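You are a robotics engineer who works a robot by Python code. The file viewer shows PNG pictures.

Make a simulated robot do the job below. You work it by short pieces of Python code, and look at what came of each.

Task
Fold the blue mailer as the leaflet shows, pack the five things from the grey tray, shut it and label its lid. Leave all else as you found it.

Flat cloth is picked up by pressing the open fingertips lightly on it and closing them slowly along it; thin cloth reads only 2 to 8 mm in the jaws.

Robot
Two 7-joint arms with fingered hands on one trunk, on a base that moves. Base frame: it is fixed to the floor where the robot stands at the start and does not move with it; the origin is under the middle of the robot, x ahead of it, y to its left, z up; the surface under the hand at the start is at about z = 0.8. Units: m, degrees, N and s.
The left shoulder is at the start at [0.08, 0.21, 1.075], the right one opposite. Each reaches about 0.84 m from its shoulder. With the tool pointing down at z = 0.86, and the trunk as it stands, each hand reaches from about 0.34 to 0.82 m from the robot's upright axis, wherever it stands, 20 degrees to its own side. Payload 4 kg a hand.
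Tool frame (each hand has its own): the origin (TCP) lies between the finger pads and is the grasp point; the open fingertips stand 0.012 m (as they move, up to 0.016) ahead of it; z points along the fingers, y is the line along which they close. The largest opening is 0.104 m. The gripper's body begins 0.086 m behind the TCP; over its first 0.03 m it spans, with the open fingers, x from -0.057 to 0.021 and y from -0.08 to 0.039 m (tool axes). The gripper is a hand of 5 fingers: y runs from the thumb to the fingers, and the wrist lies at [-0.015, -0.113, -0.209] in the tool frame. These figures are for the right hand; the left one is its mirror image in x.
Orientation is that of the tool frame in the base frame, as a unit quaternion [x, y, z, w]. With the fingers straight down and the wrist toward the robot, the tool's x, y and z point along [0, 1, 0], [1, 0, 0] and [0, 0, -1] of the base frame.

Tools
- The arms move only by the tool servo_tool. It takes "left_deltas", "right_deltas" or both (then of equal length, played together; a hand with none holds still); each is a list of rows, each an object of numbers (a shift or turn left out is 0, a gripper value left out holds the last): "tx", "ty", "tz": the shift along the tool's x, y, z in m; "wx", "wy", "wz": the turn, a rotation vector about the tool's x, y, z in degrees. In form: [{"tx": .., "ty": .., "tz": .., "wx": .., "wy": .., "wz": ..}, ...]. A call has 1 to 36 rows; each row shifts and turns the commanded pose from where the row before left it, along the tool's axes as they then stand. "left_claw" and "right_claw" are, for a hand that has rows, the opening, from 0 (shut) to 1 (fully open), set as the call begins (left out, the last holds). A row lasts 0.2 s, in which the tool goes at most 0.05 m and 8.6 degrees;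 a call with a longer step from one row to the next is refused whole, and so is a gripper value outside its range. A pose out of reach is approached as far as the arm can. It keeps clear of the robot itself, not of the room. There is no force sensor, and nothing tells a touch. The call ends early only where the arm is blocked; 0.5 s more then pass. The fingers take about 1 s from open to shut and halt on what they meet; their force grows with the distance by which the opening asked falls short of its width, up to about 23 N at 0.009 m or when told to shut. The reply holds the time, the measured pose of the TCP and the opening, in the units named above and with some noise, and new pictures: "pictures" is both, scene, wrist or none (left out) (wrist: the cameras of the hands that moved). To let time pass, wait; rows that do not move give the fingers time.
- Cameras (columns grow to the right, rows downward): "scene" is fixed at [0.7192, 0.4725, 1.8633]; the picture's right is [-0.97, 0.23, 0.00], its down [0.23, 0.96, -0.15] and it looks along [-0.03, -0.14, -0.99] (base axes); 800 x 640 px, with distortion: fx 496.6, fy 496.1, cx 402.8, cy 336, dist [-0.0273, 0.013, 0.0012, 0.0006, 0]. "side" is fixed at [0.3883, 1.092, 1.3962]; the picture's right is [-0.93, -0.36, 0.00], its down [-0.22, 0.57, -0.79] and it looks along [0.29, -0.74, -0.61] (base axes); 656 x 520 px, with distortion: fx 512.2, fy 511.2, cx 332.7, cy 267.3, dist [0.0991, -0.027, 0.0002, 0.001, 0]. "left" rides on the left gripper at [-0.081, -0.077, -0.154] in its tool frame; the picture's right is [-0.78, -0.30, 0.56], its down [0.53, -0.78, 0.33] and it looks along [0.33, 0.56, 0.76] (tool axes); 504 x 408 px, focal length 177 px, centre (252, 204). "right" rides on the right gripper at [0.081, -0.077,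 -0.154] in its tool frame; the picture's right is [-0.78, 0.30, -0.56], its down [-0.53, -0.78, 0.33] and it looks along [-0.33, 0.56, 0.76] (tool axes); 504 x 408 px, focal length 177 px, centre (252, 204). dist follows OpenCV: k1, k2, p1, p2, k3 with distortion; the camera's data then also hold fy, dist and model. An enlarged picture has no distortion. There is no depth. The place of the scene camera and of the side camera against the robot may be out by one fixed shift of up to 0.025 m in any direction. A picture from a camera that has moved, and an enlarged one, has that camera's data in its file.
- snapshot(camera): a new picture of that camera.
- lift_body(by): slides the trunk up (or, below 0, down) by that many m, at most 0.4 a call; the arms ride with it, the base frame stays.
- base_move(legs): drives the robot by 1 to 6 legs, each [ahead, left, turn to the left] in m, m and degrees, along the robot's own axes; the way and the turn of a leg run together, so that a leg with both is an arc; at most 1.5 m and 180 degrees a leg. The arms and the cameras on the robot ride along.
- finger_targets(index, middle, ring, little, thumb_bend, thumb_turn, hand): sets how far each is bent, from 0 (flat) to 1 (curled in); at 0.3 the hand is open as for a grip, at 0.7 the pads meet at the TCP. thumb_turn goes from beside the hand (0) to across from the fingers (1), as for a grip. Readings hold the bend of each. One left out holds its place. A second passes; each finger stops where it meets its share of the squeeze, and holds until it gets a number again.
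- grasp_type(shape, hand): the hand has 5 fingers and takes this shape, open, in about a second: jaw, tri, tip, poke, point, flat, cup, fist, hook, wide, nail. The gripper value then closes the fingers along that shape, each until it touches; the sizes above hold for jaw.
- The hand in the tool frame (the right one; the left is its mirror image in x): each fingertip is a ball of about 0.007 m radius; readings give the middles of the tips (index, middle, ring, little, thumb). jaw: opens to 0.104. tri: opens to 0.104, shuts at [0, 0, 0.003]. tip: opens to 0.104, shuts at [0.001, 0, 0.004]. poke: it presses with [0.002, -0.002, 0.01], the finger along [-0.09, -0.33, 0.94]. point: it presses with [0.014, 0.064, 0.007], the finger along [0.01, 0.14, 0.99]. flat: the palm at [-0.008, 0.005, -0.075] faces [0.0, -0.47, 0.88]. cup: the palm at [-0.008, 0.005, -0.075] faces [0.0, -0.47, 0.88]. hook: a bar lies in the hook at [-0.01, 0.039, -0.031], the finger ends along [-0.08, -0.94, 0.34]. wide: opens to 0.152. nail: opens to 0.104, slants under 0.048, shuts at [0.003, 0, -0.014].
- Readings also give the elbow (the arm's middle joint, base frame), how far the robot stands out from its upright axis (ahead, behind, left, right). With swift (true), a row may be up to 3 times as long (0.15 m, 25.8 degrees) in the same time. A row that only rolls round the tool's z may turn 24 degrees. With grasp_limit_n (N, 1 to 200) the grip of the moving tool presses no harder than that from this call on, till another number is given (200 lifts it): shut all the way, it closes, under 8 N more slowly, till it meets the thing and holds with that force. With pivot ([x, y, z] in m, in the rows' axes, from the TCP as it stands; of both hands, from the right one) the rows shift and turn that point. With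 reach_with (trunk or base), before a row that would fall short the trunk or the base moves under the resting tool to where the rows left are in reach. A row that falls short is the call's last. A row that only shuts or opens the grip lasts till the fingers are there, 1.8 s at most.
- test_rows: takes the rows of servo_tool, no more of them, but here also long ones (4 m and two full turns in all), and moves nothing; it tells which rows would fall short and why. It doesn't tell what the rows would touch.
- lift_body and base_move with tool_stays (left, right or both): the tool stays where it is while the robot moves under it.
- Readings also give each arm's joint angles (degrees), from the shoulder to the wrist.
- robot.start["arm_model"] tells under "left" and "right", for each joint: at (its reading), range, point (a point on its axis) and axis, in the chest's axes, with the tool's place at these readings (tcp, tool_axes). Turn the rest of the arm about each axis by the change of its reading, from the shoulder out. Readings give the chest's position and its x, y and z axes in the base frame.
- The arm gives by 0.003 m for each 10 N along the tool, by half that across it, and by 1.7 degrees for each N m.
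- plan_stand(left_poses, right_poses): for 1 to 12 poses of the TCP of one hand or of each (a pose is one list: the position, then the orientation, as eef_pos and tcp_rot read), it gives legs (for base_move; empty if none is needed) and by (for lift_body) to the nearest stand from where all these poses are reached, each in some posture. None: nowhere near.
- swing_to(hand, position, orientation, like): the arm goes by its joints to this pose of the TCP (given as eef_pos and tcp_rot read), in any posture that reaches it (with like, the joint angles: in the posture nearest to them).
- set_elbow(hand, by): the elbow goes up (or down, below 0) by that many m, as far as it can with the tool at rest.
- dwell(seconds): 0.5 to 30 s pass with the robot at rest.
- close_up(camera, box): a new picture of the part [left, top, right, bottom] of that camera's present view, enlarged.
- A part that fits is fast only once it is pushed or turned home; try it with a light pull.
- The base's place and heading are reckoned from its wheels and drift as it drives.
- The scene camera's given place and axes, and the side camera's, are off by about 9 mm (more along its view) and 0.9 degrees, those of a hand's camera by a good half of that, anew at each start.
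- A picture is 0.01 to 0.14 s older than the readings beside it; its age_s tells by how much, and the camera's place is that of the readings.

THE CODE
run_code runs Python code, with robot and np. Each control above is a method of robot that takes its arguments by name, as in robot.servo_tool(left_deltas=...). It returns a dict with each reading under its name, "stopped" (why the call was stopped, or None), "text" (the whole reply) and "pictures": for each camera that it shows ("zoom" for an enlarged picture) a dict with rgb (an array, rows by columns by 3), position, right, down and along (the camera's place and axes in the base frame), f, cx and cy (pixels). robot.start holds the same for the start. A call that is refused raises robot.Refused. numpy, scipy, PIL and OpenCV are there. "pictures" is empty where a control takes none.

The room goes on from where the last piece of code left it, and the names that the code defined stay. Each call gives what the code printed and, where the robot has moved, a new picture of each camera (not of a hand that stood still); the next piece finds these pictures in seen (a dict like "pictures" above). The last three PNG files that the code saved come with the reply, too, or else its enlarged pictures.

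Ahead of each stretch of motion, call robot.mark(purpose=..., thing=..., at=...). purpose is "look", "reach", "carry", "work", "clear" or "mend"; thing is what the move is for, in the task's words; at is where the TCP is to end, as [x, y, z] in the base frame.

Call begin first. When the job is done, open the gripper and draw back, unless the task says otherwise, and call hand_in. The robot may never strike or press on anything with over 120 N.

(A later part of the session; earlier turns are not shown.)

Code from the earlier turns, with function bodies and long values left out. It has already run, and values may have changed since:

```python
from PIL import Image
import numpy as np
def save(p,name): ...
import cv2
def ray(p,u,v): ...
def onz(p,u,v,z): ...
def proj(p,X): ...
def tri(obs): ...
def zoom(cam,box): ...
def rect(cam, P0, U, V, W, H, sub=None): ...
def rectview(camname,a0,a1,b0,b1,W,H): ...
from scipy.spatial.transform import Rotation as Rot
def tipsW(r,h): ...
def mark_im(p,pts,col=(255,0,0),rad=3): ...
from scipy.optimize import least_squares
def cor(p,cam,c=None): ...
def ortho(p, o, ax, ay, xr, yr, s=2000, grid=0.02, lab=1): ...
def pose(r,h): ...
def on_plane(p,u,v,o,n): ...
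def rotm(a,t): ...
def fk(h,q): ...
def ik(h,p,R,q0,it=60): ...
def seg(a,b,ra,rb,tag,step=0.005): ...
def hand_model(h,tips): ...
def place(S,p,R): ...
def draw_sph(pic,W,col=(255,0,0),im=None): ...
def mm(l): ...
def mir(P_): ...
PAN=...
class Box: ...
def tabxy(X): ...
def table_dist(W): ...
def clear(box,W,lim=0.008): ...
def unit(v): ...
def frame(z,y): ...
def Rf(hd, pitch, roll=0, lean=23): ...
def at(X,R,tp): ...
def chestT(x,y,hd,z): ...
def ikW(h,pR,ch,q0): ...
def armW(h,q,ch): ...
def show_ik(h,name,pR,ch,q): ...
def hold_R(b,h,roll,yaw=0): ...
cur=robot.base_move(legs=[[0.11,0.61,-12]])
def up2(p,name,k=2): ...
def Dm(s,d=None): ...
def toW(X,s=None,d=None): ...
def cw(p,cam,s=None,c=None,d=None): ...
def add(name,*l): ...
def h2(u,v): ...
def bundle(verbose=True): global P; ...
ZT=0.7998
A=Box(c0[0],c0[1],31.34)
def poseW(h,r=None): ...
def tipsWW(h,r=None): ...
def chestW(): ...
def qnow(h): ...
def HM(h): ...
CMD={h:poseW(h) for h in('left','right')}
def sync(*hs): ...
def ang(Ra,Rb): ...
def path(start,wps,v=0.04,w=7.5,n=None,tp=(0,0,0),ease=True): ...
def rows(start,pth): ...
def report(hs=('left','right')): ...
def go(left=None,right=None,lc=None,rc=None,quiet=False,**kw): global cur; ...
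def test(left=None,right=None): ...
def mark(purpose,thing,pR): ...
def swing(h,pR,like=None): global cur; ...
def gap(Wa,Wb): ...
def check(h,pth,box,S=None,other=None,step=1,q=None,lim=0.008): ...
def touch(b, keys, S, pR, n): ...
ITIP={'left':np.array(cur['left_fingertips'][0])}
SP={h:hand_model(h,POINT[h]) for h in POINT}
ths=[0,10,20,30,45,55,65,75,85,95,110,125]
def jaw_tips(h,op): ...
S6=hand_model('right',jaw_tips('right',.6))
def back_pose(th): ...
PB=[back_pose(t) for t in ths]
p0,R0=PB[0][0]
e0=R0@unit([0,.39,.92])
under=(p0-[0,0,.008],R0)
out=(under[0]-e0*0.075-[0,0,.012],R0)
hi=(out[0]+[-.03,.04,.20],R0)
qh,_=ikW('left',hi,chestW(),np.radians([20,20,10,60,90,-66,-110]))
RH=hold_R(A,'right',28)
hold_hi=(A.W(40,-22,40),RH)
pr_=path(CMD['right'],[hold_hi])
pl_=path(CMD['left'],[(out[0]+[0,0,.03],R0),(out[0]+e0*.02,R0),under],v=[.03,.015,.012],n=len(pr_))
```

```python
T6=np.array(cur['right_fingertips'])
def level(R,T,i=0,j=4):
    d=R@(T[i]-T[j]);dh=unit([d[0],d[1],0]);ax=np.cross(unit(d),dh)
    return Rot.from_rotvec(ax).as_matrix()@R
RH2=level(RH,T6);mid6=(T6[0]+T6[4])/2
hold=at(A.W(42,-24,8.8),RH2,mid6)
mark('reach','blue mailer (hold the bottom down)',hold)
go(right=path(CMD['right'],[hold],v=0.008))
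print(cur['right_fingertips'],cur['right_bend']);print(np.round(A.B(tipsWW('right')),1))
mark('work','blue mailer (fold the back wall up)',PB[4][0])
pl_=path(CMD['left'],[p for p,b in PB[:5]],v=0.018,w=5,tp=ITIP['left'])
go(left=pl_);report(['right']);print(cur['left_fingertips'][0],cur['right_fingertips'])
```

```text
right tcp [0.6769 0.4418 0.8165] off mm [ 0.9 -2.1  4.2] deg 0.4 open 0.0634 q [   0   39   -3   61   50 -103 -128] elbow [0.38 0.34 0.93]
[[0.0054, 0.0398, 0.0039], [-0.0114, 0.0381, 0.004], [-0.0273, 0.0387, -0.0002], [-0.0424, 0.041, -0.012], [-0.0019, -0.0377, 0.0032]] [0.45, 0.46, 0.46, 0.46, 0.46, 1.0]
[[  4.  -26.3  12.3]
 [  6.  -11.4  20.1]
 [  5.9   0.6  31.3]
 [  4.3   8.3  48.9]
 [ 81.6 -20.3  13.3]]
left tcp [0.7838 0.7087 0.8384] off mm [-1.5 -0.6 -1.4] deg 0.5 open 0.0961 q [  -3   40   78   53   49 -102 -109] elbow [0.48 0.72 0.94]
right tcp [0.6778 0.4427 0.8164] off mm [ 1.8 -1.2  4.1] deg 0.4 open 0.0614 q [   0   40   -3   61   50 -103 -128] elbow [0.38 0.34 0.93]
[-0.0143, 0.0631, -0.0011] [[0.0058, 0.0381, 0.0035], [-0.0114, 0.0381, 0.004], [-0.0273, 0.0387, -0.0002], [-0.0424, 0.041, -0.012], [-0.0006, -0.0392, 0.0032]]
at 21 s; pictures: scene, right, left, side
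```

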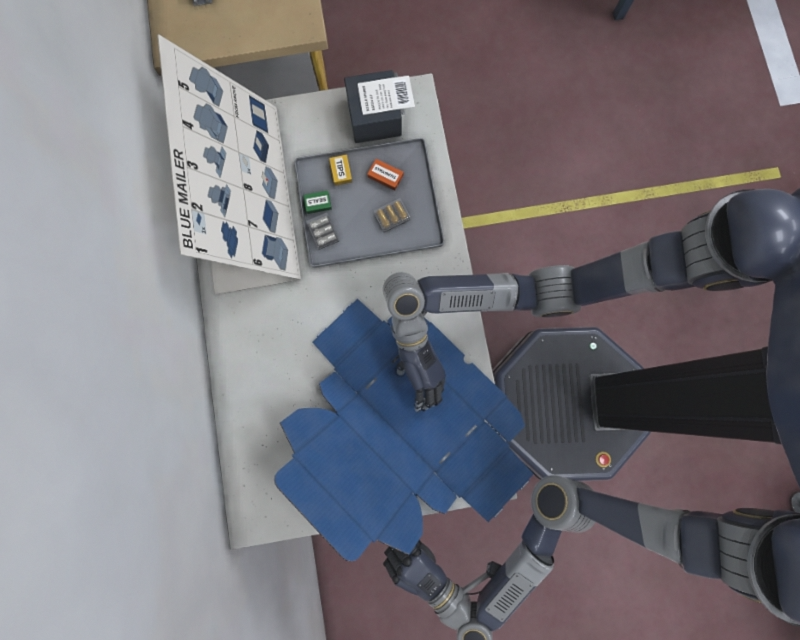

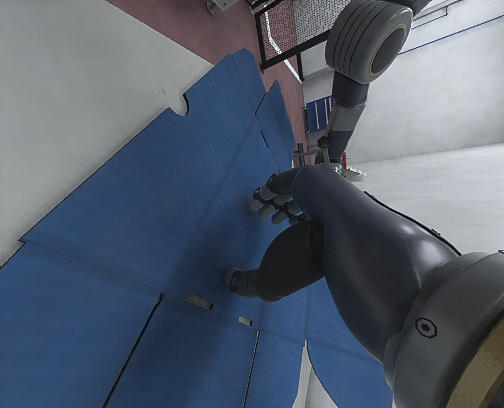

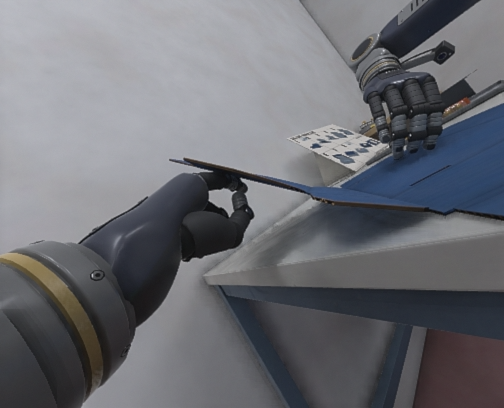

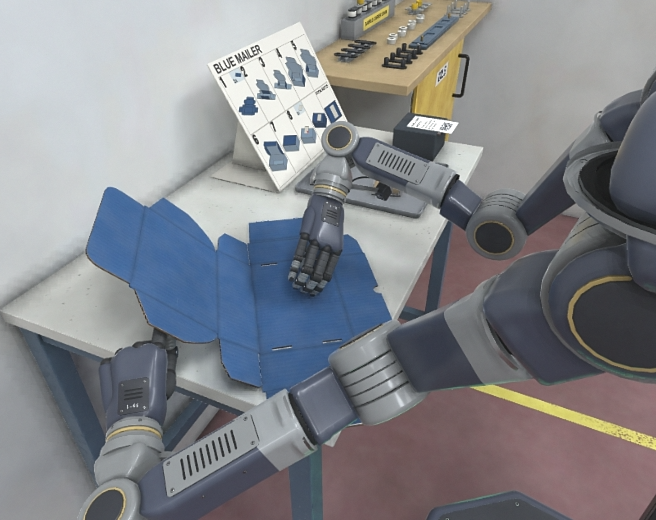

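```python
from scipy.ndimage import map_coordinates,gaussian_filter
from scipy.optimize import minimize
def setp(b,names,x):
    c=b.w()
    for n,v in zip(names,x):
        if n=='x':c.x=b.x+v/1000
        elif n=='y':c.y=b.y+v/1000
        elif n=='hd':c.hd=b.hd+v*.4
        elif n=='dz':c.dz=b.dz+v/1000
        else:c.a[n]=b.a[n]+v
    return c
def desc(b): return 'x %.4f y %.4f hd %.2f '%(b.x,b.y,b.hd)+' '.join(f'{k}={v:.1f}' for k,v in b.a.items() if abs(v)>.05)
def fitp(b,names,picks):
    def res(x):
        c=setp(b,names,x);return np.concatenate([(proj(p,c.pt(k,a,bb))[0]-[u,v])*np.linalg.norm(c.pt(k,a,bb)-p['position'])/p['f']*1000 for p,k,a,bb,u,v in picks]+[x*0.003])
    s=least_squares(res,np.zeros(len(names)),loss='soft_l1');c=setp(b,names,s.x);print(desc(c),'res mm',np.round(s.fun[:-len(names)],1));return c
EDG=[]
def _edges():
    for k,(par,hp,ax,poly) in PAN.items():
        Aa=np.array(poly,float)
        for a,b in zip(Aa,np.roll(Aa,-1,0)):
            L=np.linalg.norm(b-a)
            if L<10: continue
            for t in (np.arange(int(L/5))+.5)/int(L/5):
                m=a+(b-a)*t;e=(b-a)/L;nn=np.array([e[1],-e[0]])
                free=True
                for k2,(_,_,_,p2) in PAN.items():
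                    if k2!=k and any(cv2.pointPolygonTest(np.array(p2,np.float32),tuple(map(float,m+s*.4*nn)),False)>0 for s in(1,-1)): free=False
                if free or k!='base': EDG.append((k,*m,*e,free))
_edges()
EK=np.array([e[0] for e in EDG]);EP=np.array([[e[1],e[2],0] for e in EDG])/1000;EE=np.array([[e[3],e[4],0] for e in EDG]);EF=np.array([e[5] for e in EDG])
def edgepts(b):
    X=np.zeros_like(EP);E=np.zeros_like(EP)
    for k,(R,t) in b.frames().items(): m=EK==k;X[m]=EP[m]@R.T+t;E[m]=EE[m]@R.T
    return X,E
def hidden(b,X,o,Wr):
    hid=np.zeros(len(X),bool)
    for k,(R,t) in b.frames().items():
        q=(X-t)@R;oo=(o-t)@R;s=q[:,2]/(q[:,2]-oo[2]+1e-12);hit=q+(oo-q)*s[:,None]
        ok=(s*np.linalg.norm(oo-q,axis=1)>0.005)&(s<1)&(EK!=k);pl=np.array(PAN[k][3],np.float32)
        for i in np.where(ok&~hid)[0]: hid[i]=cv2.pointPolygonTest(pl,(float(hit[i,0]*1000),float(hit[i,1]*1000)),False)>0
    d=X-o;L=np.linalg.norm(d,axis=1);d=d/L[:,None];c=Wr[:,:3]-o;keep=np.linalg.norm(c,axis=1)>Wr[:,3]+.02;c=c[keep];rr=Wr[keep,3]
    tt=d@c.T;pd=np.sqrt(np.maximum((c*c).sum(1)[None]-tt**2,0))
    return hid|((pd<rr[None]+.003)&(tt>0)&(tt<L[:,None]+.005)).any(1)
def robotW():
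    ch=chestW();return np.vstack([np.vstack([place(HM(h),*poseW(h)),armW(h,qnow(h),ch)]) for h in('left','right')])
def blueness(p):
    f=p['rgb'].astype(float);return np.clip(((f[...,2]-f[...,0])/(f.sum(2)+30)-.06)/.12,0,1)
def refine(b,names,pics,rng=(6,3,2)):
    Wr=robotW();F=[]
    for p in pics:
        g=np.log(p['rgb'].astype(float).mean(2)+10);F.append((gaussian_filter(blueness(p),.8),gaussian_filter(g,.8)))
    for r_ in rng:
        X,E=edgepts(b);M=[]
        for p,(bl,g) in zip(pics,F):
            dep=(X-p['position'])@p['along'];uv=proj(p,X);t=proj(p,X+E*1e-3)-uv;n=np.stack([t[:,1],-t[:,0]],1);n/=np.linalg.norm(n,axis=1)[:,None]+1e-9
            H_,W_=bl.shape;sc_=p['f']/np.maximum(dep,.01)/1000
            ok=(dep>.03)&(uv[:,0]>5)&(uv[:,0]<W_-5)&(uv[:,1]>5)&(uv[:,1]<H_-5)&~hidden(b,X,p['position'],Wr)
            idx=np.where(ok)[0];s=np.linspace(-1,1,31)[None]*(r_*sc_[idx,None]+1.5);pts=uv[idx,None]+s[...,None]*n[idx,None]
            sm=lambda im,o:map_coordinates(im,[pts[...,1]+o*n[idx,None,1],pts[...,0]+o*n[idx,None,0]],order=1,mode='nearest')
            S=np.abs(sm(bl,1.2)-sm(bl,-1.2))+0.8*np.abs(sm(g,1.2)-sm(g,-1.2))*np.maximum(sm(bl,2.5),sm(bl,-2.5))
            j=S.argmax(1);v=S.max(1);good=(v>.13)&(j>0)&(j<30)
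            M.append((p,idx[good],pts[np.arange(len(idx)),j][good],n[idx][good],np.minimum(v[good],.6)/.6/sc_[idx][good]))
        def res(x):
            X,_=edgepts(setp(b,names,x));return np.concatenate([((proj(p,X[i])-q)*n).sum(1)*w for p,i,q,n,w in M if len(i)]+[x*.15])
        s=least_squares(res,np.zeros(len(names)),loss='cauchy',f_scale=1.2);b=setp(b,names,s.x)
    sd_=np.sqrt(np.diag(np.linalg.inv(s.jac.T@s.jac)))
    print(desc(b),'| n',[len(m[1]) for m in M],'unsure:',[n for n,e in zip(names,sd_) if e>1.5]);return b
def zbox(cam,b,keys=None,pad=12):
    p=cw(robot.snapshot(camera=cam)['pictures'][cam],cam);X,_=edgepts(b)
    if keys is not None:X=X[np.isin(EK,keys)]
    X=X[(X-p['position'])@p['along']>.04];uv=proj(p,X);H_,W_=p['rgb'].shape[:2]
    l,t=np.maximum(uv.min(0)-pad,0);r,bt=np.minimum(uv.max(0)+pad,[W_,H_])
    return cw(zoom(cam,[l,t,r,bt]),cam)
def zc_(cam,box): return cw(zoom(cam,box),cam)
def sheet(ims,name,cols=2):
    ims=[np.array(i) if not isinstance(i,dict) else i['rgb'] for i in ims];rws=[]
    for i in range(0,len(ims),cols):
        r=ims[i:i+cols];H_=max(x.shape[0] for x in r);rws.append(np.hstack([np.pad(x,((0,H_-x.shape[0]),(0,0),(0,0))) for x in r]))
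    W_=max(r.shape[1] for r in rws);Image.fromarray(np.vstack([np.pad(r,((0,0),(0,W_-r.shape[1]),(0,0))) for r in rws])).save(name)
sdc=cw(seen['side'],'side')
b=fitp(A.w(B=35,lid=10),['B','lid','flL','tuck'],[(sdc,'eBR',183,127.5,224,234),(sdc,'lid',105,291,146,206),(sdc,'lid',-105,291,134,289),(sdc,'flL',-167,262,149,323),(sdc,'eBL',-183,127.5,229,379),(sdc,'tuck',94,350,110,188)])
p1=zbox('side',b);p2=zbox('scene',b)
b=refine(b,['x','y','hd','B','lid','flL','flR','tuck','eBL','eBR'],[p1,p2])
sheet([b.draw(p1),b.draw(p2)],'a.png')
```

```text
x 0.6741 y 0.4916 hd 31.34 B=34.9 lid=14.4 tuck=-5.8 flL=9.8 res mm [-0.2  0.6 -0.6 -2.1 -6.9 -5.6 -0.5 -0.5 -2.1  1.2 -1.  -0.7]
x 0.6734 y 0.4908 hd 31.85 B=37.6 lid=10.1 tuck=1.6 eBR=1.2 flR=1.0 eBL=1.9 flL=9.5 | n [332, 431] unsure: []
at 21 s; pictures: a.png
```

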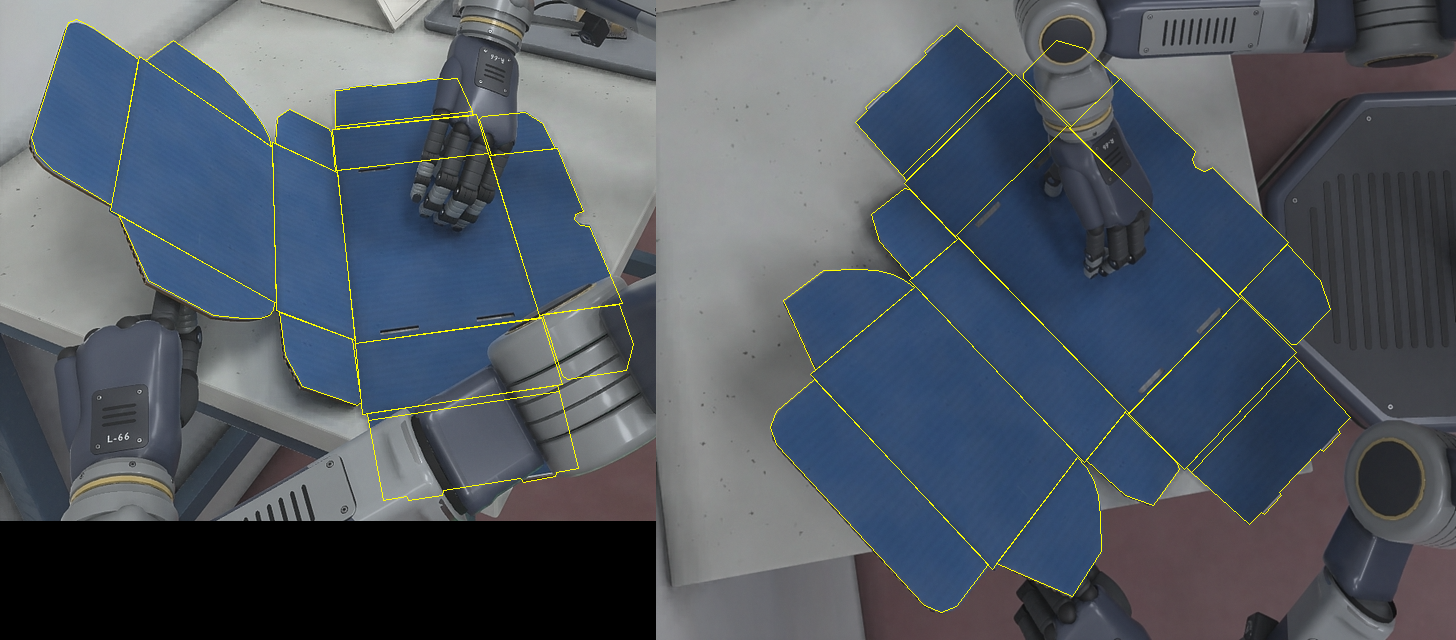

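```python
A=Box(b.x,b.y,b.hd)
PB=[back_pose(t) for t in [55,65,75,85,95,105]]
pl_=path(CMD['left'],[p for p,_ in PB],v=0.014,w=5,tp=ITIP['left'])
test(left=pl_)
mark('work','blue mailer (fold the back wall up)',PB[-1][0])
go(left=pl_);print(cur['left_fingertips'][0])
b=A.w(B=105);p1=zbox('side',b);p2=zbox('scene',b)
b=refine(b,['x','y','hd','B','lid','flL','flR','tuck','eBL','eBR'],[p1,p2],rng=(14,8,4,2))
sheet([b.draw(p1),b.draw(p2)],'a.png')
```

```text
every row is in reach
left fingertips at the last pose, as now bent (base frame): [[0.688, 0.614, 0.858], [0.682, 0.706, 0.864], [0.695, 0.716, 0.868], [0.705, 0.723, 0.871], [0.671, 0.652, 0.861]]
left tcp [0.6775 0.6612 0.8225] off mm [-0.5 -0.   1.1] deg 0.4 open 0.0003 q [ -26   27   73   83   46 -105  -94] elbow [0.39 0.69 0.9 ]
[-0.0145, 0.0622, -0.0003]
x 0.6736 y 0.4926 hd 33.48 B=108.6 lid=0.4 tuck=-7.8 eBR=-9.9 flR=2.9 eBL=-1.6 flL=-17.9 | n [118, 70] unsure: ['flR']
at 24 s; pictures: scene, left, side, a.png
```

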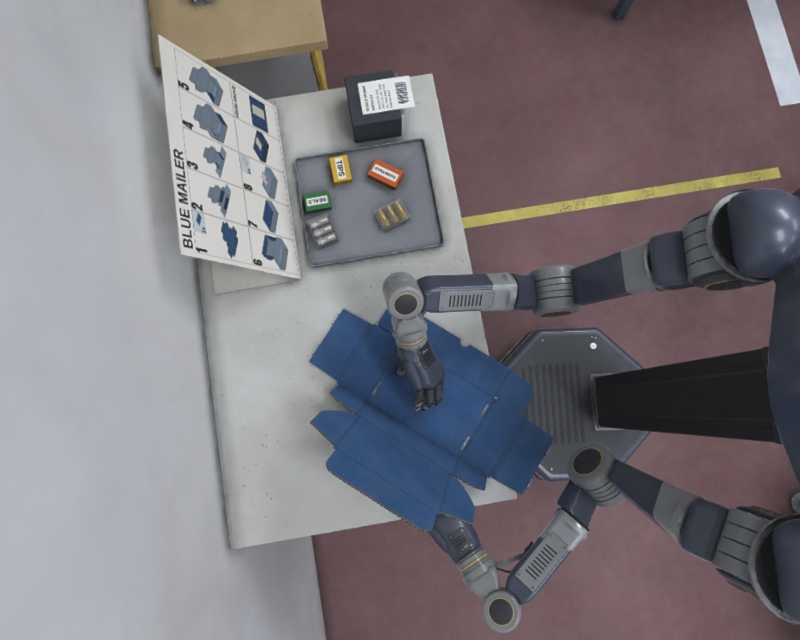

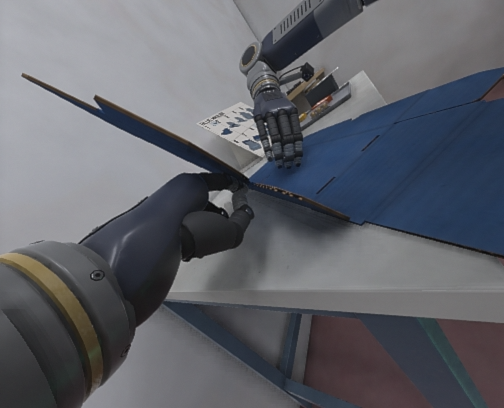

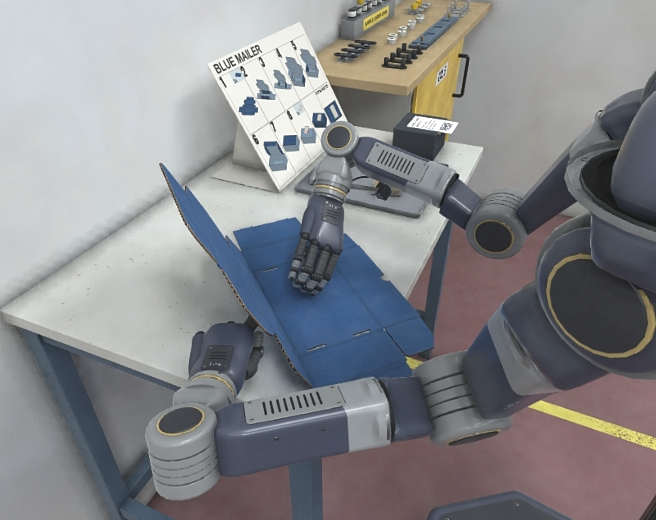

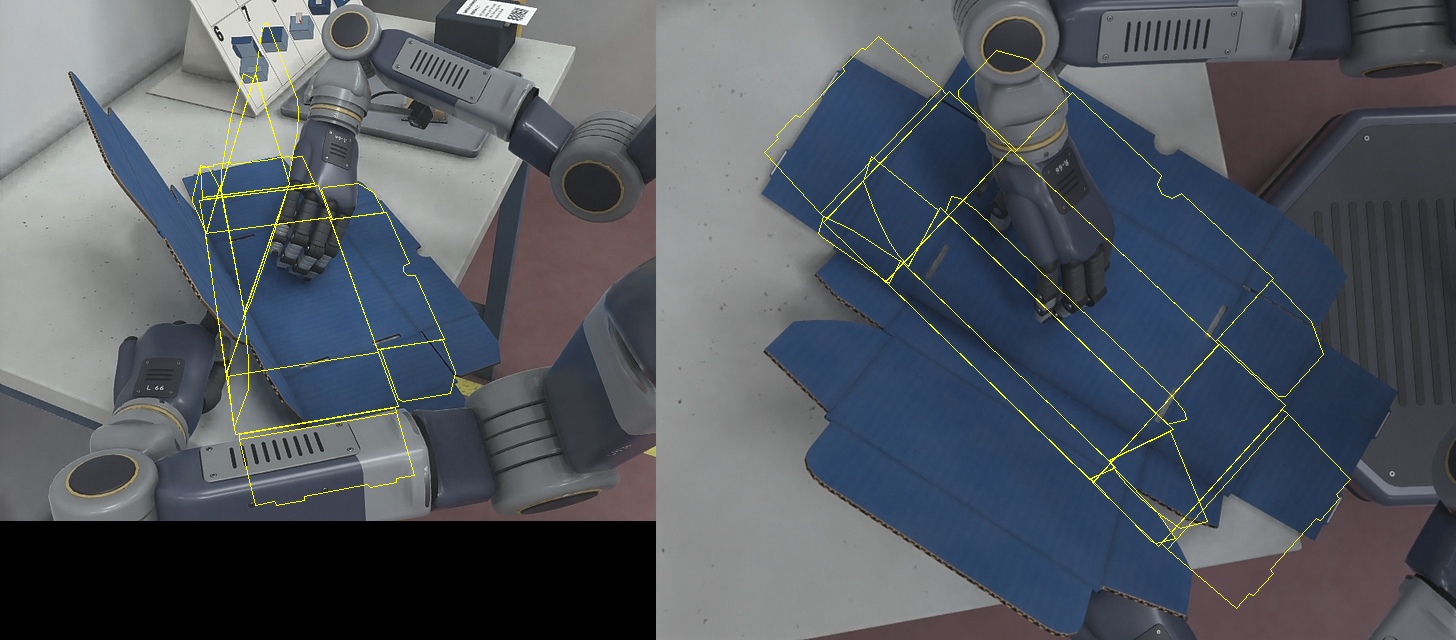

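```python
b=fitp(A.w(B=65),['x','y','hd','B','lid'],[(p2,'iR',263.5,68,762-656,192),(p2,'iR',263.5,-68,856-656,57),(p2,'iL',-263.5,-68,1397-656,391),(p2,'iL',-263.5,68,1314-656,540),(p2,'flR',167,262,764-656,352),(p2,'eBR',183,127.5,815-656,275),(p2,'flL',-167,262,1186-656,615)])
b=refine(b,['x','y','hd','B','lid','flL','flR','tuck','eBL','eBR'],[p1,p2])
sheet([b.draw(p1),b.draw(p2)],'a.png')
report();print(np.round(b.B(tipsWW('right')),1),np.round(b.B(tipsWW('left')),1),cur['right_fingertips'])
print(clear(b,robotW(),0.01))
```

```text
x 0.6495 y 0.4799 hd 45.26 B=62.5 lid=4.8 res mm [-0.1  0.8 -4.6 -1.1  2.2  0.4  1.7 -0.  -0.  -3.  -0.6 -0.2 -0.3  1.2]
x 0.6502 y 0.4798 hd 45.24 B=64.8 lid=0.9 tuck=1.3 eBR=0.8 eBL=0.8 flL=2.3 | n [397, 402] unsure: []
left tcp [0.6775 0.6612 0.8225] off mm [-0.5 -0.   1.1] deg 0.4 open 0.0003 q [ -26   27   73   83   46 -105  -94] elbow [0.39 0.69 0.9 ]
right tcp [0.6772 0.4408 0.8156] off mm [ 1.2 -3.1  3.3] deg 0.4 open 0.0604 q [   0   40   -3   60   50 -104 -129] elbow [0.38 0.34 0.93]
[[  9.8  -2.6  11.1]
 [ 12.7  12.1  19.4]
 [ 15.5  23.9  30.6]
 [ 15.9  31.8  48.2]
 [ 82.7 -15.3  12. ]] [[ -69.1  112.9   58.8]
 [-138.   173.9   65.4]
 [-137.5  189.7   68.5]
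 [-133.6  201.7   71.4]
 [-107.5  127.8   62.8]] [[0.0057, 0.037, 0.0042], [-0.0114, 0.0381, 0.004], [-0.0273, 0.0387, -0.0002], [-0.0424, 0.041, -0.012], [-0.0009, -0.0367, 0.0029]]
index-lid:0.3 itip-lid:0.3 itip-base:0.9 itip-B:1.0 thumb-base:1.0 index-flL:3.3 itip-table:3.9
at 24 s; pictures: a.png
```

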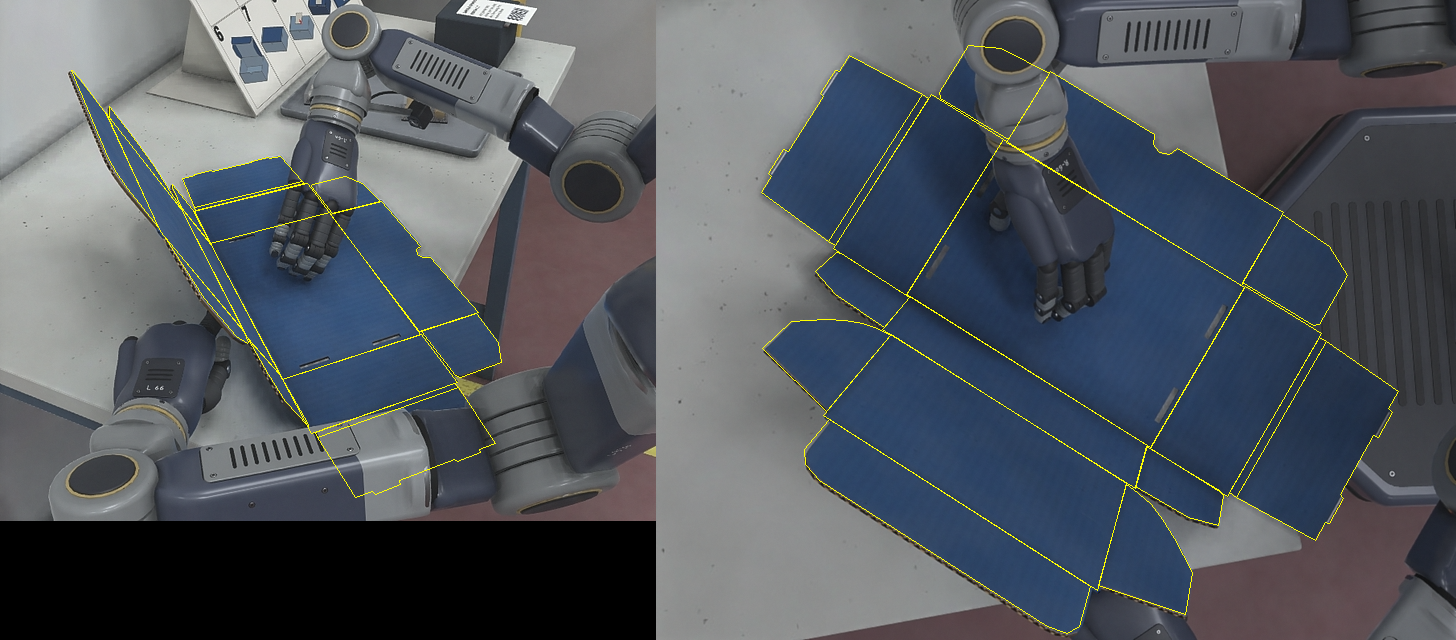

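```python
A=Box(b.x,b.y,b.hd)
def back2(th,u,psi,pit=30,r=58):
    b=A.w(B=th);R=Rf(A.hd+psi,pit);n=b.frames()['B'][0][:,2]
    return touch(b,['B','lid','flL','eBL','tuck'],SP['left'],at(b.pt('B',u,75+r,-8.5),R,ITIP['left']),n),b
WR=np.vstack([place(HM('right'),*poseW('right')),armW('right',qnow('right'),chestW())])
PB=[back2(62,-40,-122,22,66),back2(64,10,-130,22,62),back2(80,15,-130,26),back2(95,15,-130,30),back2(108,15,-130,34),back2(120,15,-130,36)]
check('left',[p for p,_ in PB],[b for _,b in PB],other=WR,lim=0.025)
for p,bb in PB: print(np.round(A.B(p[0]+p[1]@ITIP['left'])),clear(bb,WR[WR[:,2]>ZT+.03],0.02))
```

```text
0 [ -14   32   66   64   49 -106 -103]  itip-B:0.1 itip-lid:0.5 index-lid:1.0 index-B:3.1 thumb-B:17.3 thumb-lid:17.3 index-flL:17.4 (86, 'itip', 'little')
1 [  -5   42   56   43   42 -102 -109]  itip-B:0.2 itip-lid:2.0 index-lid:2.8 index-B:3.2 thumb-B:22.1 thumb-lid:22.1 thumb-table:22.1 (64, 'itip', 'little')
2 [ -10   40   54   51   43 -101 -104]  itip-B:0.1 itip-lid:5.0 index-B:5.4 index-lid:5.5 thumb-B:22.7 thumb-lid:24.2 (48, 'itip', 'little')
3 [ -14   38   52   59   43 -100  -98]  itip-B:-0.0 itip-lid:6.4 index-B:7.8 index-lid:8.0 thumb-B:23.1 (34, 'itip', 'little')
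4 [-17  36  50  64  43 -99 -94]  itip-B:-0.1 itip-lid:7.3 index-B:9.6 index-lid:10.1 thumb-B:23.3 (21, 'itip', 'little')
5 [-19  34  48  67  43 -98 -92]  itip-B:-0.1 itip-lid:7.8 index-B:11.3 index-lid:12.1 thumb-B:22.9 (9, 'itip', 'little')
[-40. 114.  56.] 
[ 10. 110.  53.] 
[15. 94. 57.] 
[15. 79. 60.] 
[15. 65. 59.] little-B:18.0 little-lid:19.1
[15. 54. 56.] palm-lid:-2.1 little-lid:-1.8 little-B:4.3 ring-lid:13.8 ring-B:16.1
at 24 s; pictures: none, as the robot has not moved
```

```python
pl_=path(CMD['left'],[p for p,_ in PB[:5]],v=[.025,.025,.01,.01,.01],w=7,tp=ITIP['left'])
mark('work','blue mailer (fold the back wall up)',PB[4][0])
go(left=pl_);print(cur['left_fingertips'][0]);report(['right'])
p1=zbox('side',A.w(B=100));p2=zbox('scene',A.w(B=100))
b=refine(A,['x','y','hd'],[p1,p2],rng=(12,6,3))
b=refine(b.w(B=104),['B'],[p1,p2],rng=(25,12,6))
b=refine(b,['x','y','hd','B','lid'],[p1,p2])
sheet([b.draw(p1),b.draw(p2)],'a.png')
```

```text
left tcp [0.7154 0.5692 0.8256] off mm [-0.2 -0.5  0.9] deg 0.3 open 0.0003 q [ -22   39   60   65   36 -102  -97] elbow [0.43 0.68 0.94]
[-0.0143, 0.0646, -0.0012]
right tcp [0.6776 0.4403 0.8154] off mm [ 1.6 -3.6  3.1] deg 0.2 open 0.0604 q [   0   40   -3   60   50 -103 -128] elbow [0.38 0.34 0.93]
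x 0.6501 y 0.4771 hd 44.82  | n [134, 317] unsure: []
x 0.6501 y 0.4771 hd 44.82 B=108.4 | n [297, 481] unsure: []
x 0.6502 y 0.4773 hd 44.86 B=108.1 lid=0.6 | n [276, 439] unsure: []
at 26 s; pictures: scene, left, side, a.png
```

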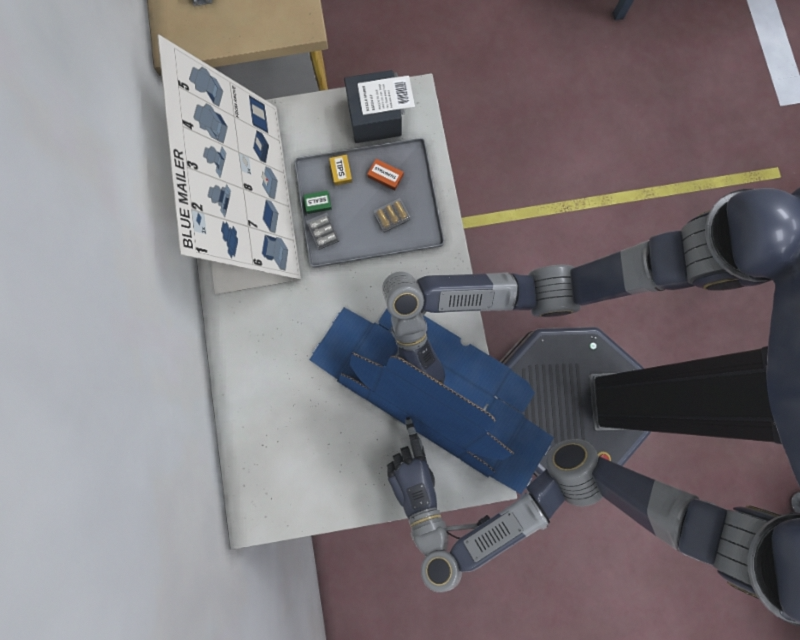

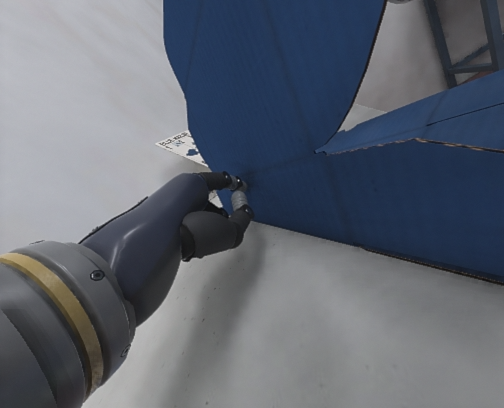

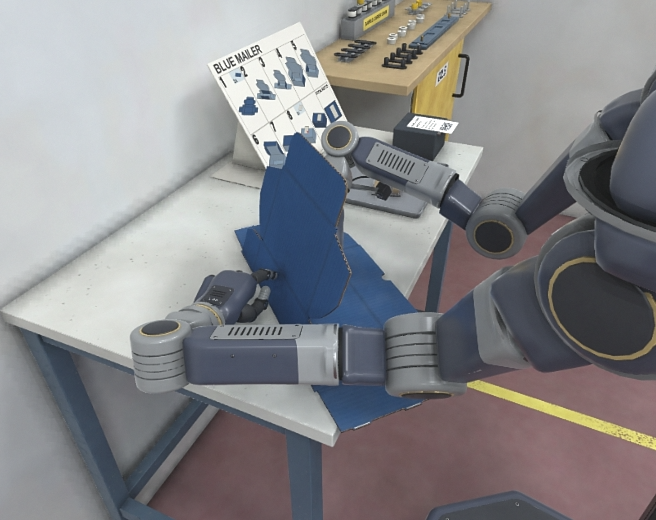

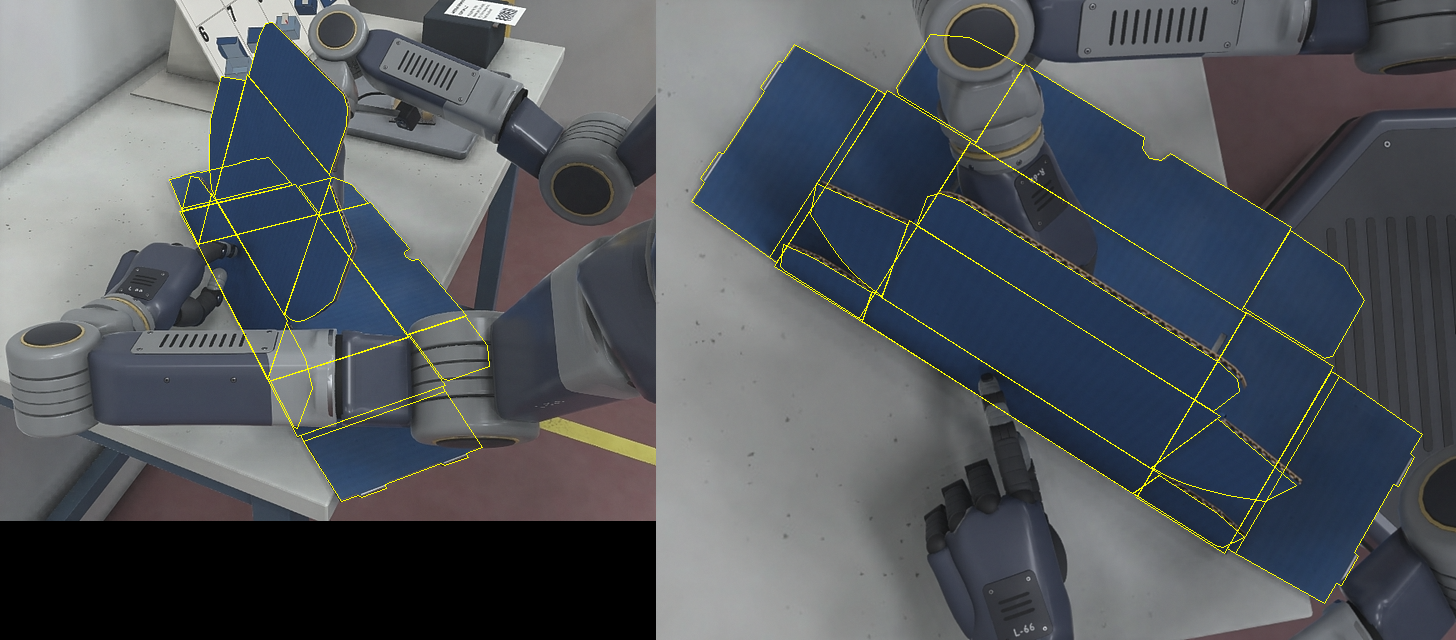

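```python
A=Box(b.x,b.y,b.hd)
pl_=path(CMD['left'],[back2(90,10,-130,30)[0],back2(66,-5,-128,26,60)[0]],v=0.012,w=7,tp=ITIP['left'])
mark('clear','blue mailer (back wall)',pl_[-1])
go(left=pl_)
p1=zbox('side',A.w(B=80));p2=zbox('scene',A.w(B=80))
b=refine(A.w(B=80),['B'],[p1,p2],rng=(40,20,10,5))
b=refine(b,['x','y','hd','B','lid'],[p1,p2])
sheet([b.draw(p1),b.draw(p2)],'a.png');print(clear(b,robotW(),0.03))
```

```text
left tcp [0.7302 0.6055 0.8105] off mm [-0.5 -0.1 -0.6] deg 0.3 open 0.0957 q [ -11   40   61   55   40 -104 -105] elbow [0.46 0.7  0.94]
x 0.6502 y 0.4773 hd 44.86 B=67.1 | n [396, 403] unsure: []
x 0.6497 y 0.4776 hd 44.90 B=68.0 lid=-1.4 | n [318, 369] unsure: []
itip-B:2.1 itip-base:2.2 thumb-base:2.7 itip-table:5.2 itip-lid:5.4 index-B:5.6 index-lid:5.7
at 28 s; pictures: scene, left, side, a.png
```

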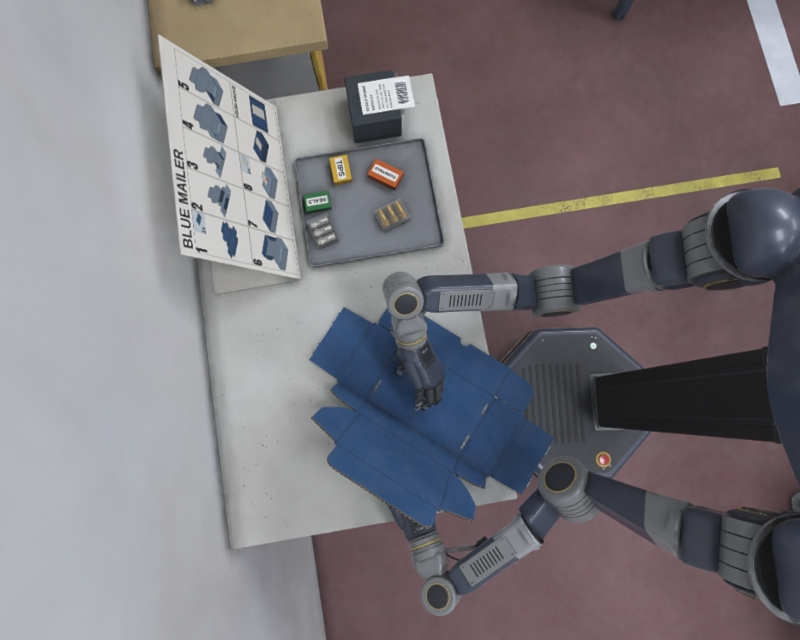

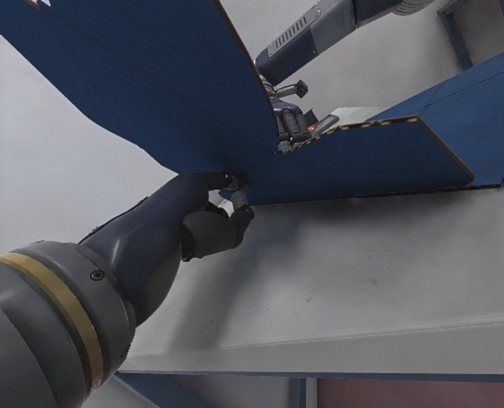

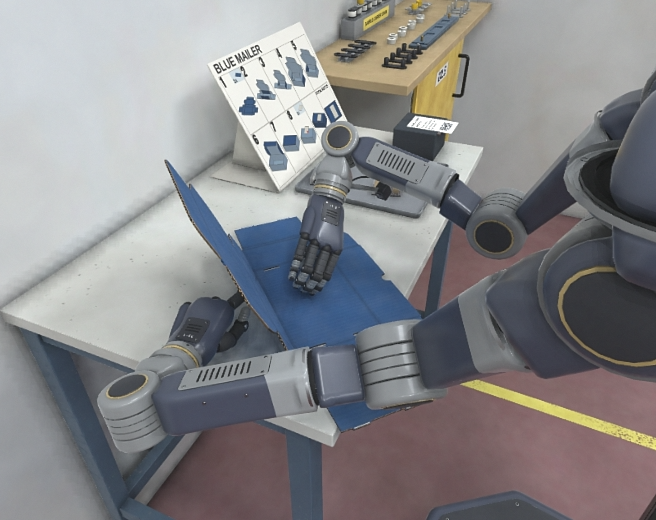

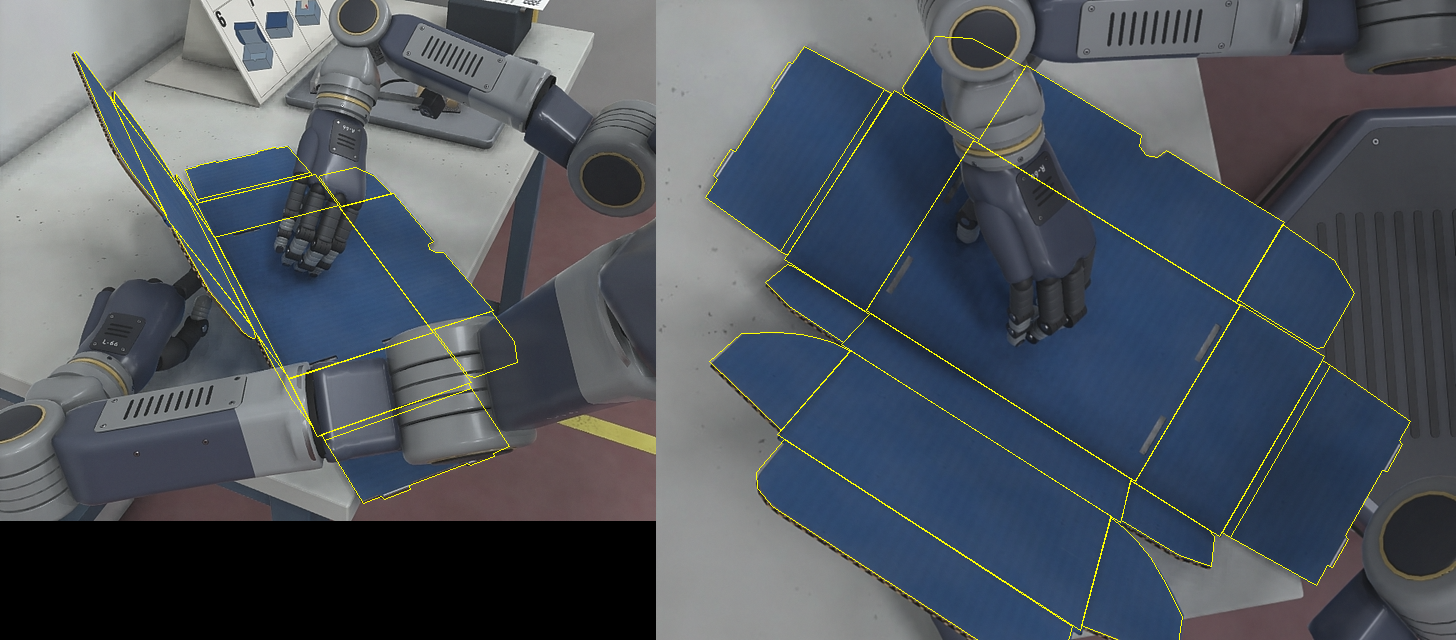

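```python
sheet([zoom('left',[205,150,290,220]),zoom('side',[205,265,285,330])],'a.png')
```

```text
at 28 s; pictures: a.png
```

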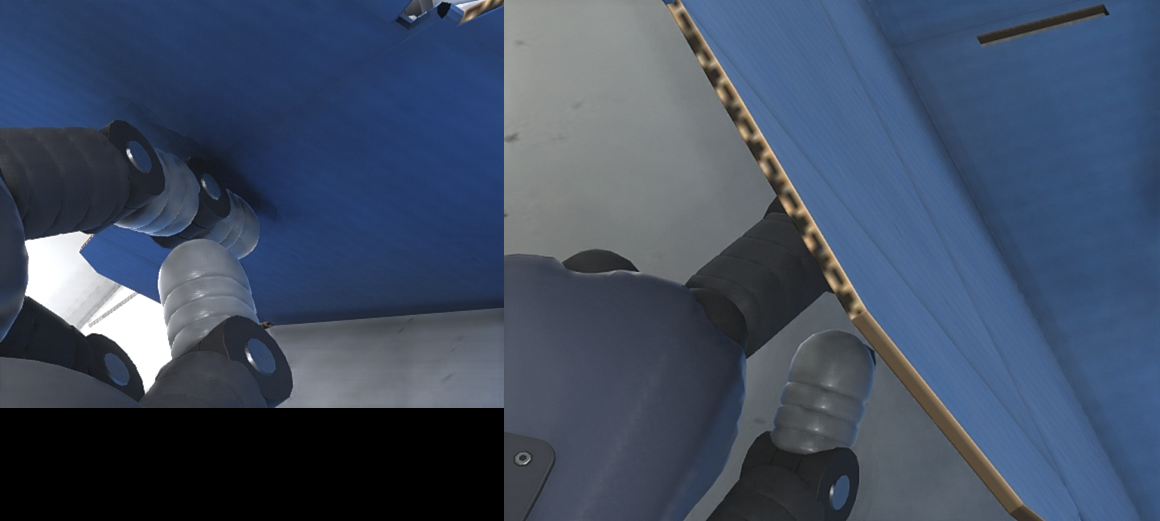

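```python
PB=[back2(55,-20,-122,18,75),back2(45,-35,-118,12,95)]
check('left',[p for p,_ in PB],[b for _,b in PB],lim=0.025)
pl_=path(CMD['left'],[p for p,_ in PB],v=0.015,w=7,tp=ITIP['left'])
mark('clear','blue mailer (back wall)',pl_[-1])
go(left=pl_)
p1=zbox('side',A.w(B=60));p2=zbox('scene',A.w(B=60))
b=refine(A.w(B=58),['B'],[p1,p2],rng=(40,20,10,5))
b=refine(b,['x','y','hd','B','lid'],[p1,p2])
sheet([b.draw(p1),b.draw(p2)],'a.png');print(clear(b,place(HM('left'),*poseW('left')),0.03))
```

```text
0 [ -10   36   65   54   48 -104 -107]  itip-lid:0.2 itip-B:0.8 index-lid:1.7 index-B:8.7 thumb-lid:18.0 thumb-B:19.6 thumb-table:20.0 
1 [  -6   35   66   51   53 -104 -110]  itip-lid:0.3 index-lid:0.6 index-flL:11.5 thumb-table:15.0 palm-flL:16.7 itip-B:17.0 thumb-lid:17.7 
left tcp [0.7338 0.6442 0.8115] off mm [ 0.6 -1.2  0.9] deg 0.2 open 0.0003 q [  -7   36   70   51   50 -106 -111] elbow [0.45 0.72 0.93]
x 0.6502 y 0.4773 hd 44.86 B=46.8 | n [329, 427] unsure: []
x 0.6498 y 0.4774 hd 44.94 B=47.5 lid=-1.2 | n [303, 396] unsure: []
itip-lid:2.4 index-lid:2.6 index-flL:15.4 thumb-table:15.7 itip-B:18.5 thumb-lid:20.7 palm-flL:20.8
at 30 s; pictures: scene, left, side, a.png
```

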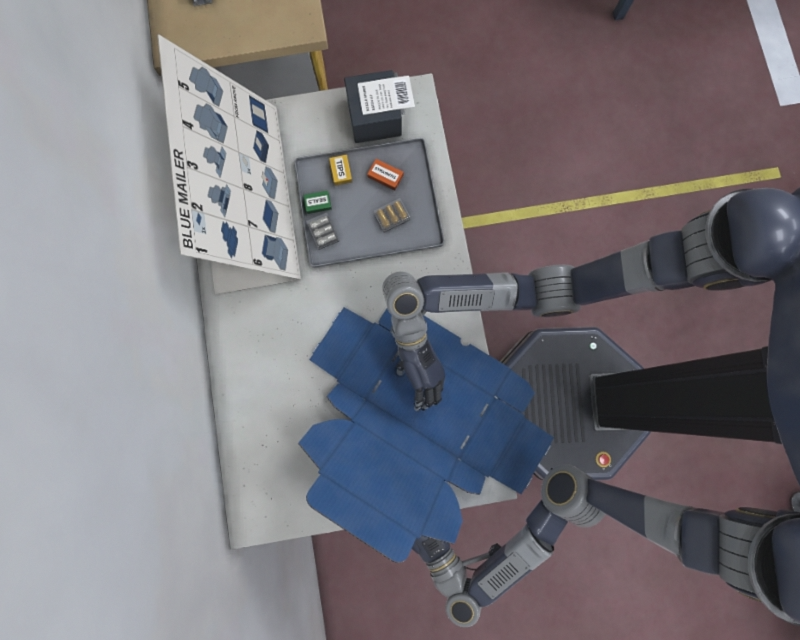

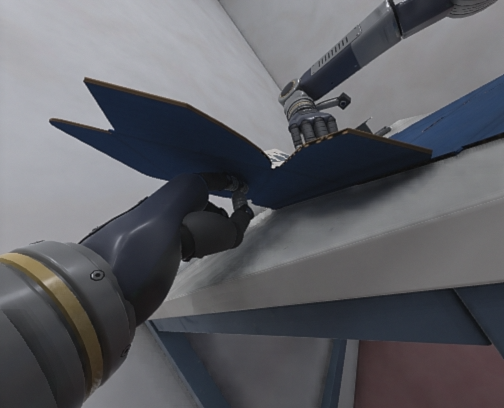

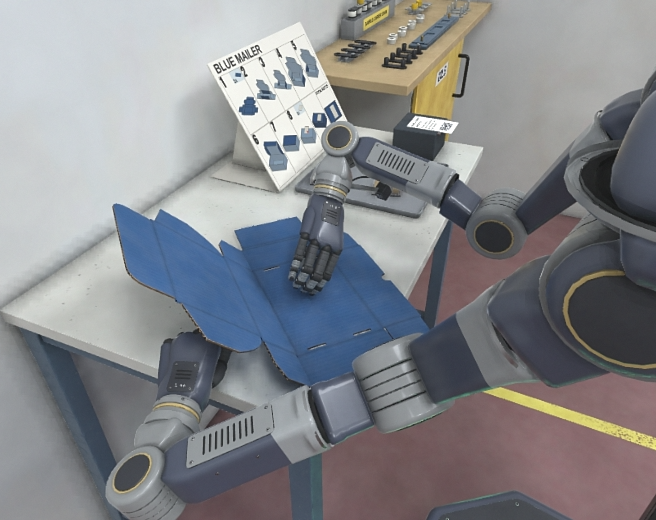

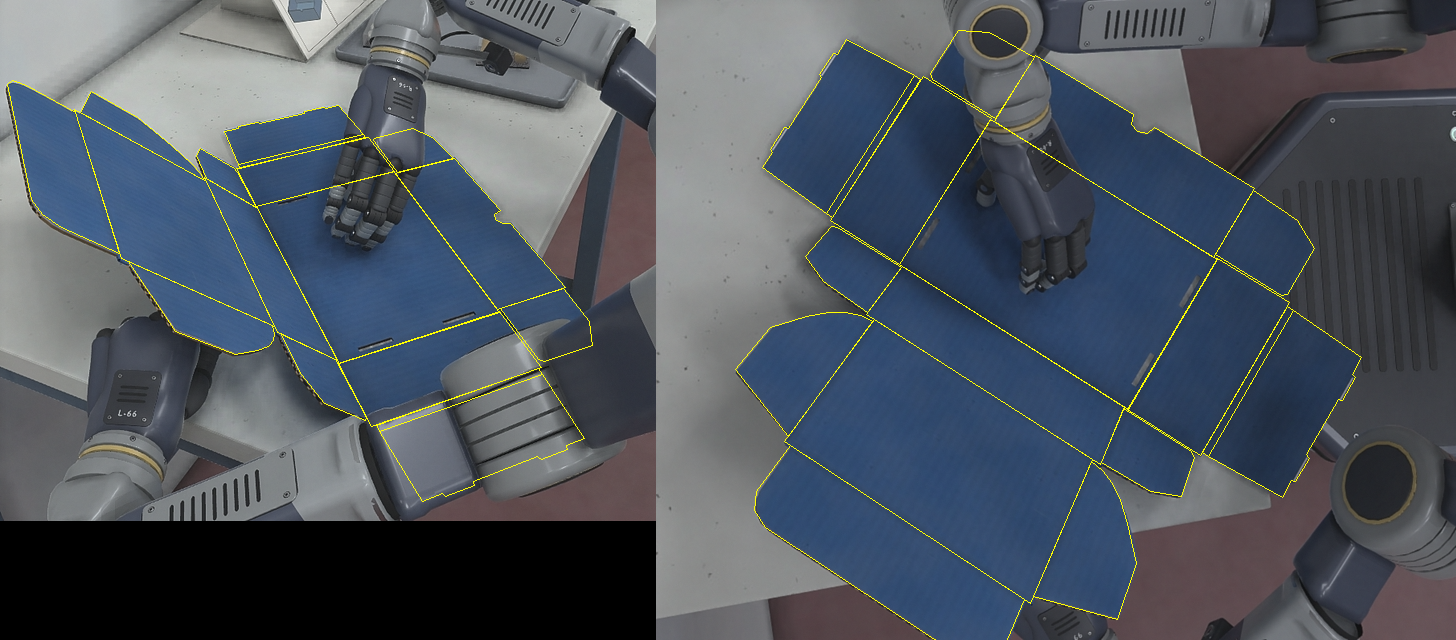

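```python
sheet([zoom('left',[190,145,290,225])],'a.png')
p,R=CMD['left'];n=A.w(B=45).frames()['B'][0][:,2]
nx=(p+A.R@mm([-25,28,0]),R)
check('left',[nx],A.w(B=35),lim=0.025)
for th in (45,40,35,30): print(th,clear(A.w(B=th),place(HM('left'),*nx),0.012))
```

```text
0 [   2   37   64   47   49 -108 -111]  index-lid:-2.6 itip-lid:-2.6 index-flL:-0.7 palm-flL:8.6 middle-flL:11.2 thumb-lid:16.3 thumb-flL:17.2 
45 
40 index-lid:8.4 itip-lid:8.4 index-flL:11.6
35 index-lid:-2.6 itip-lid:-2.6 index-flL:-0.7 palm-flL:8.6 middle-flL:11.2
30 index-flL:-9.9 index-lid:-7.8 itip-lid:-6.3 palm-flL:-5.7 middle-flL:-4.7 thumb-lid:5.3 middle-lid:5.7
at 30 s; pictures: a.png
```

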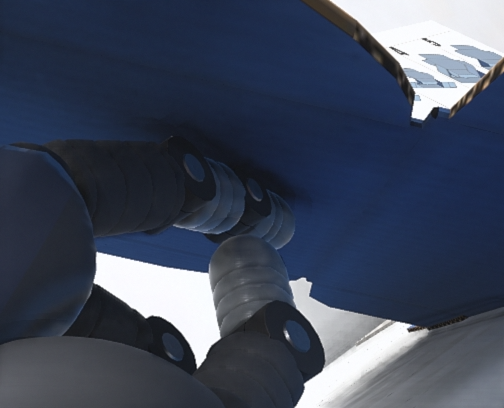

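```python
mark('clear','blue mailer (back wall)',nx)
go(left=path(CMD['left'],[nx],v=0.015))
p1=zbox('side',A.w(B=42));p2=zbox('scene',A.w(B=42))
b=refine(A.w(B=42),['B'],[p1,p2],rng=(25,10,5))
b=refine(b,['x','y','hd','B','lid'],[p1,p2])
sheet([b.draw(p1),b.draw(p2)],'a.png');print(clear(b,place(HM('left'),*poseW('left')),0.03))
```

```text
left tcp [0.7364 0.6812 0.8109] off mm [ 1.  -1.7  0.3] deg 0.2 open 0.0003 q [   1   38   66   47   48 -109 -112] elbow [0.46 0.74 0.93]
x 0.6502 y 0.4773 hd 44.86 B=42.6 | n [329, 445] unsure: []
x 0.6497 y 0.4774 hd 44.93 B=43.1 lid=-1.0 | n [301, 416] unsure: []
index-lid:13.9 itip-lid:13.9 index-flL:18.2 thumb-table:20.7 middle-table:25.5 palm-flL:29.7
at 31 s; pictures: scene, left, side, a.png
```

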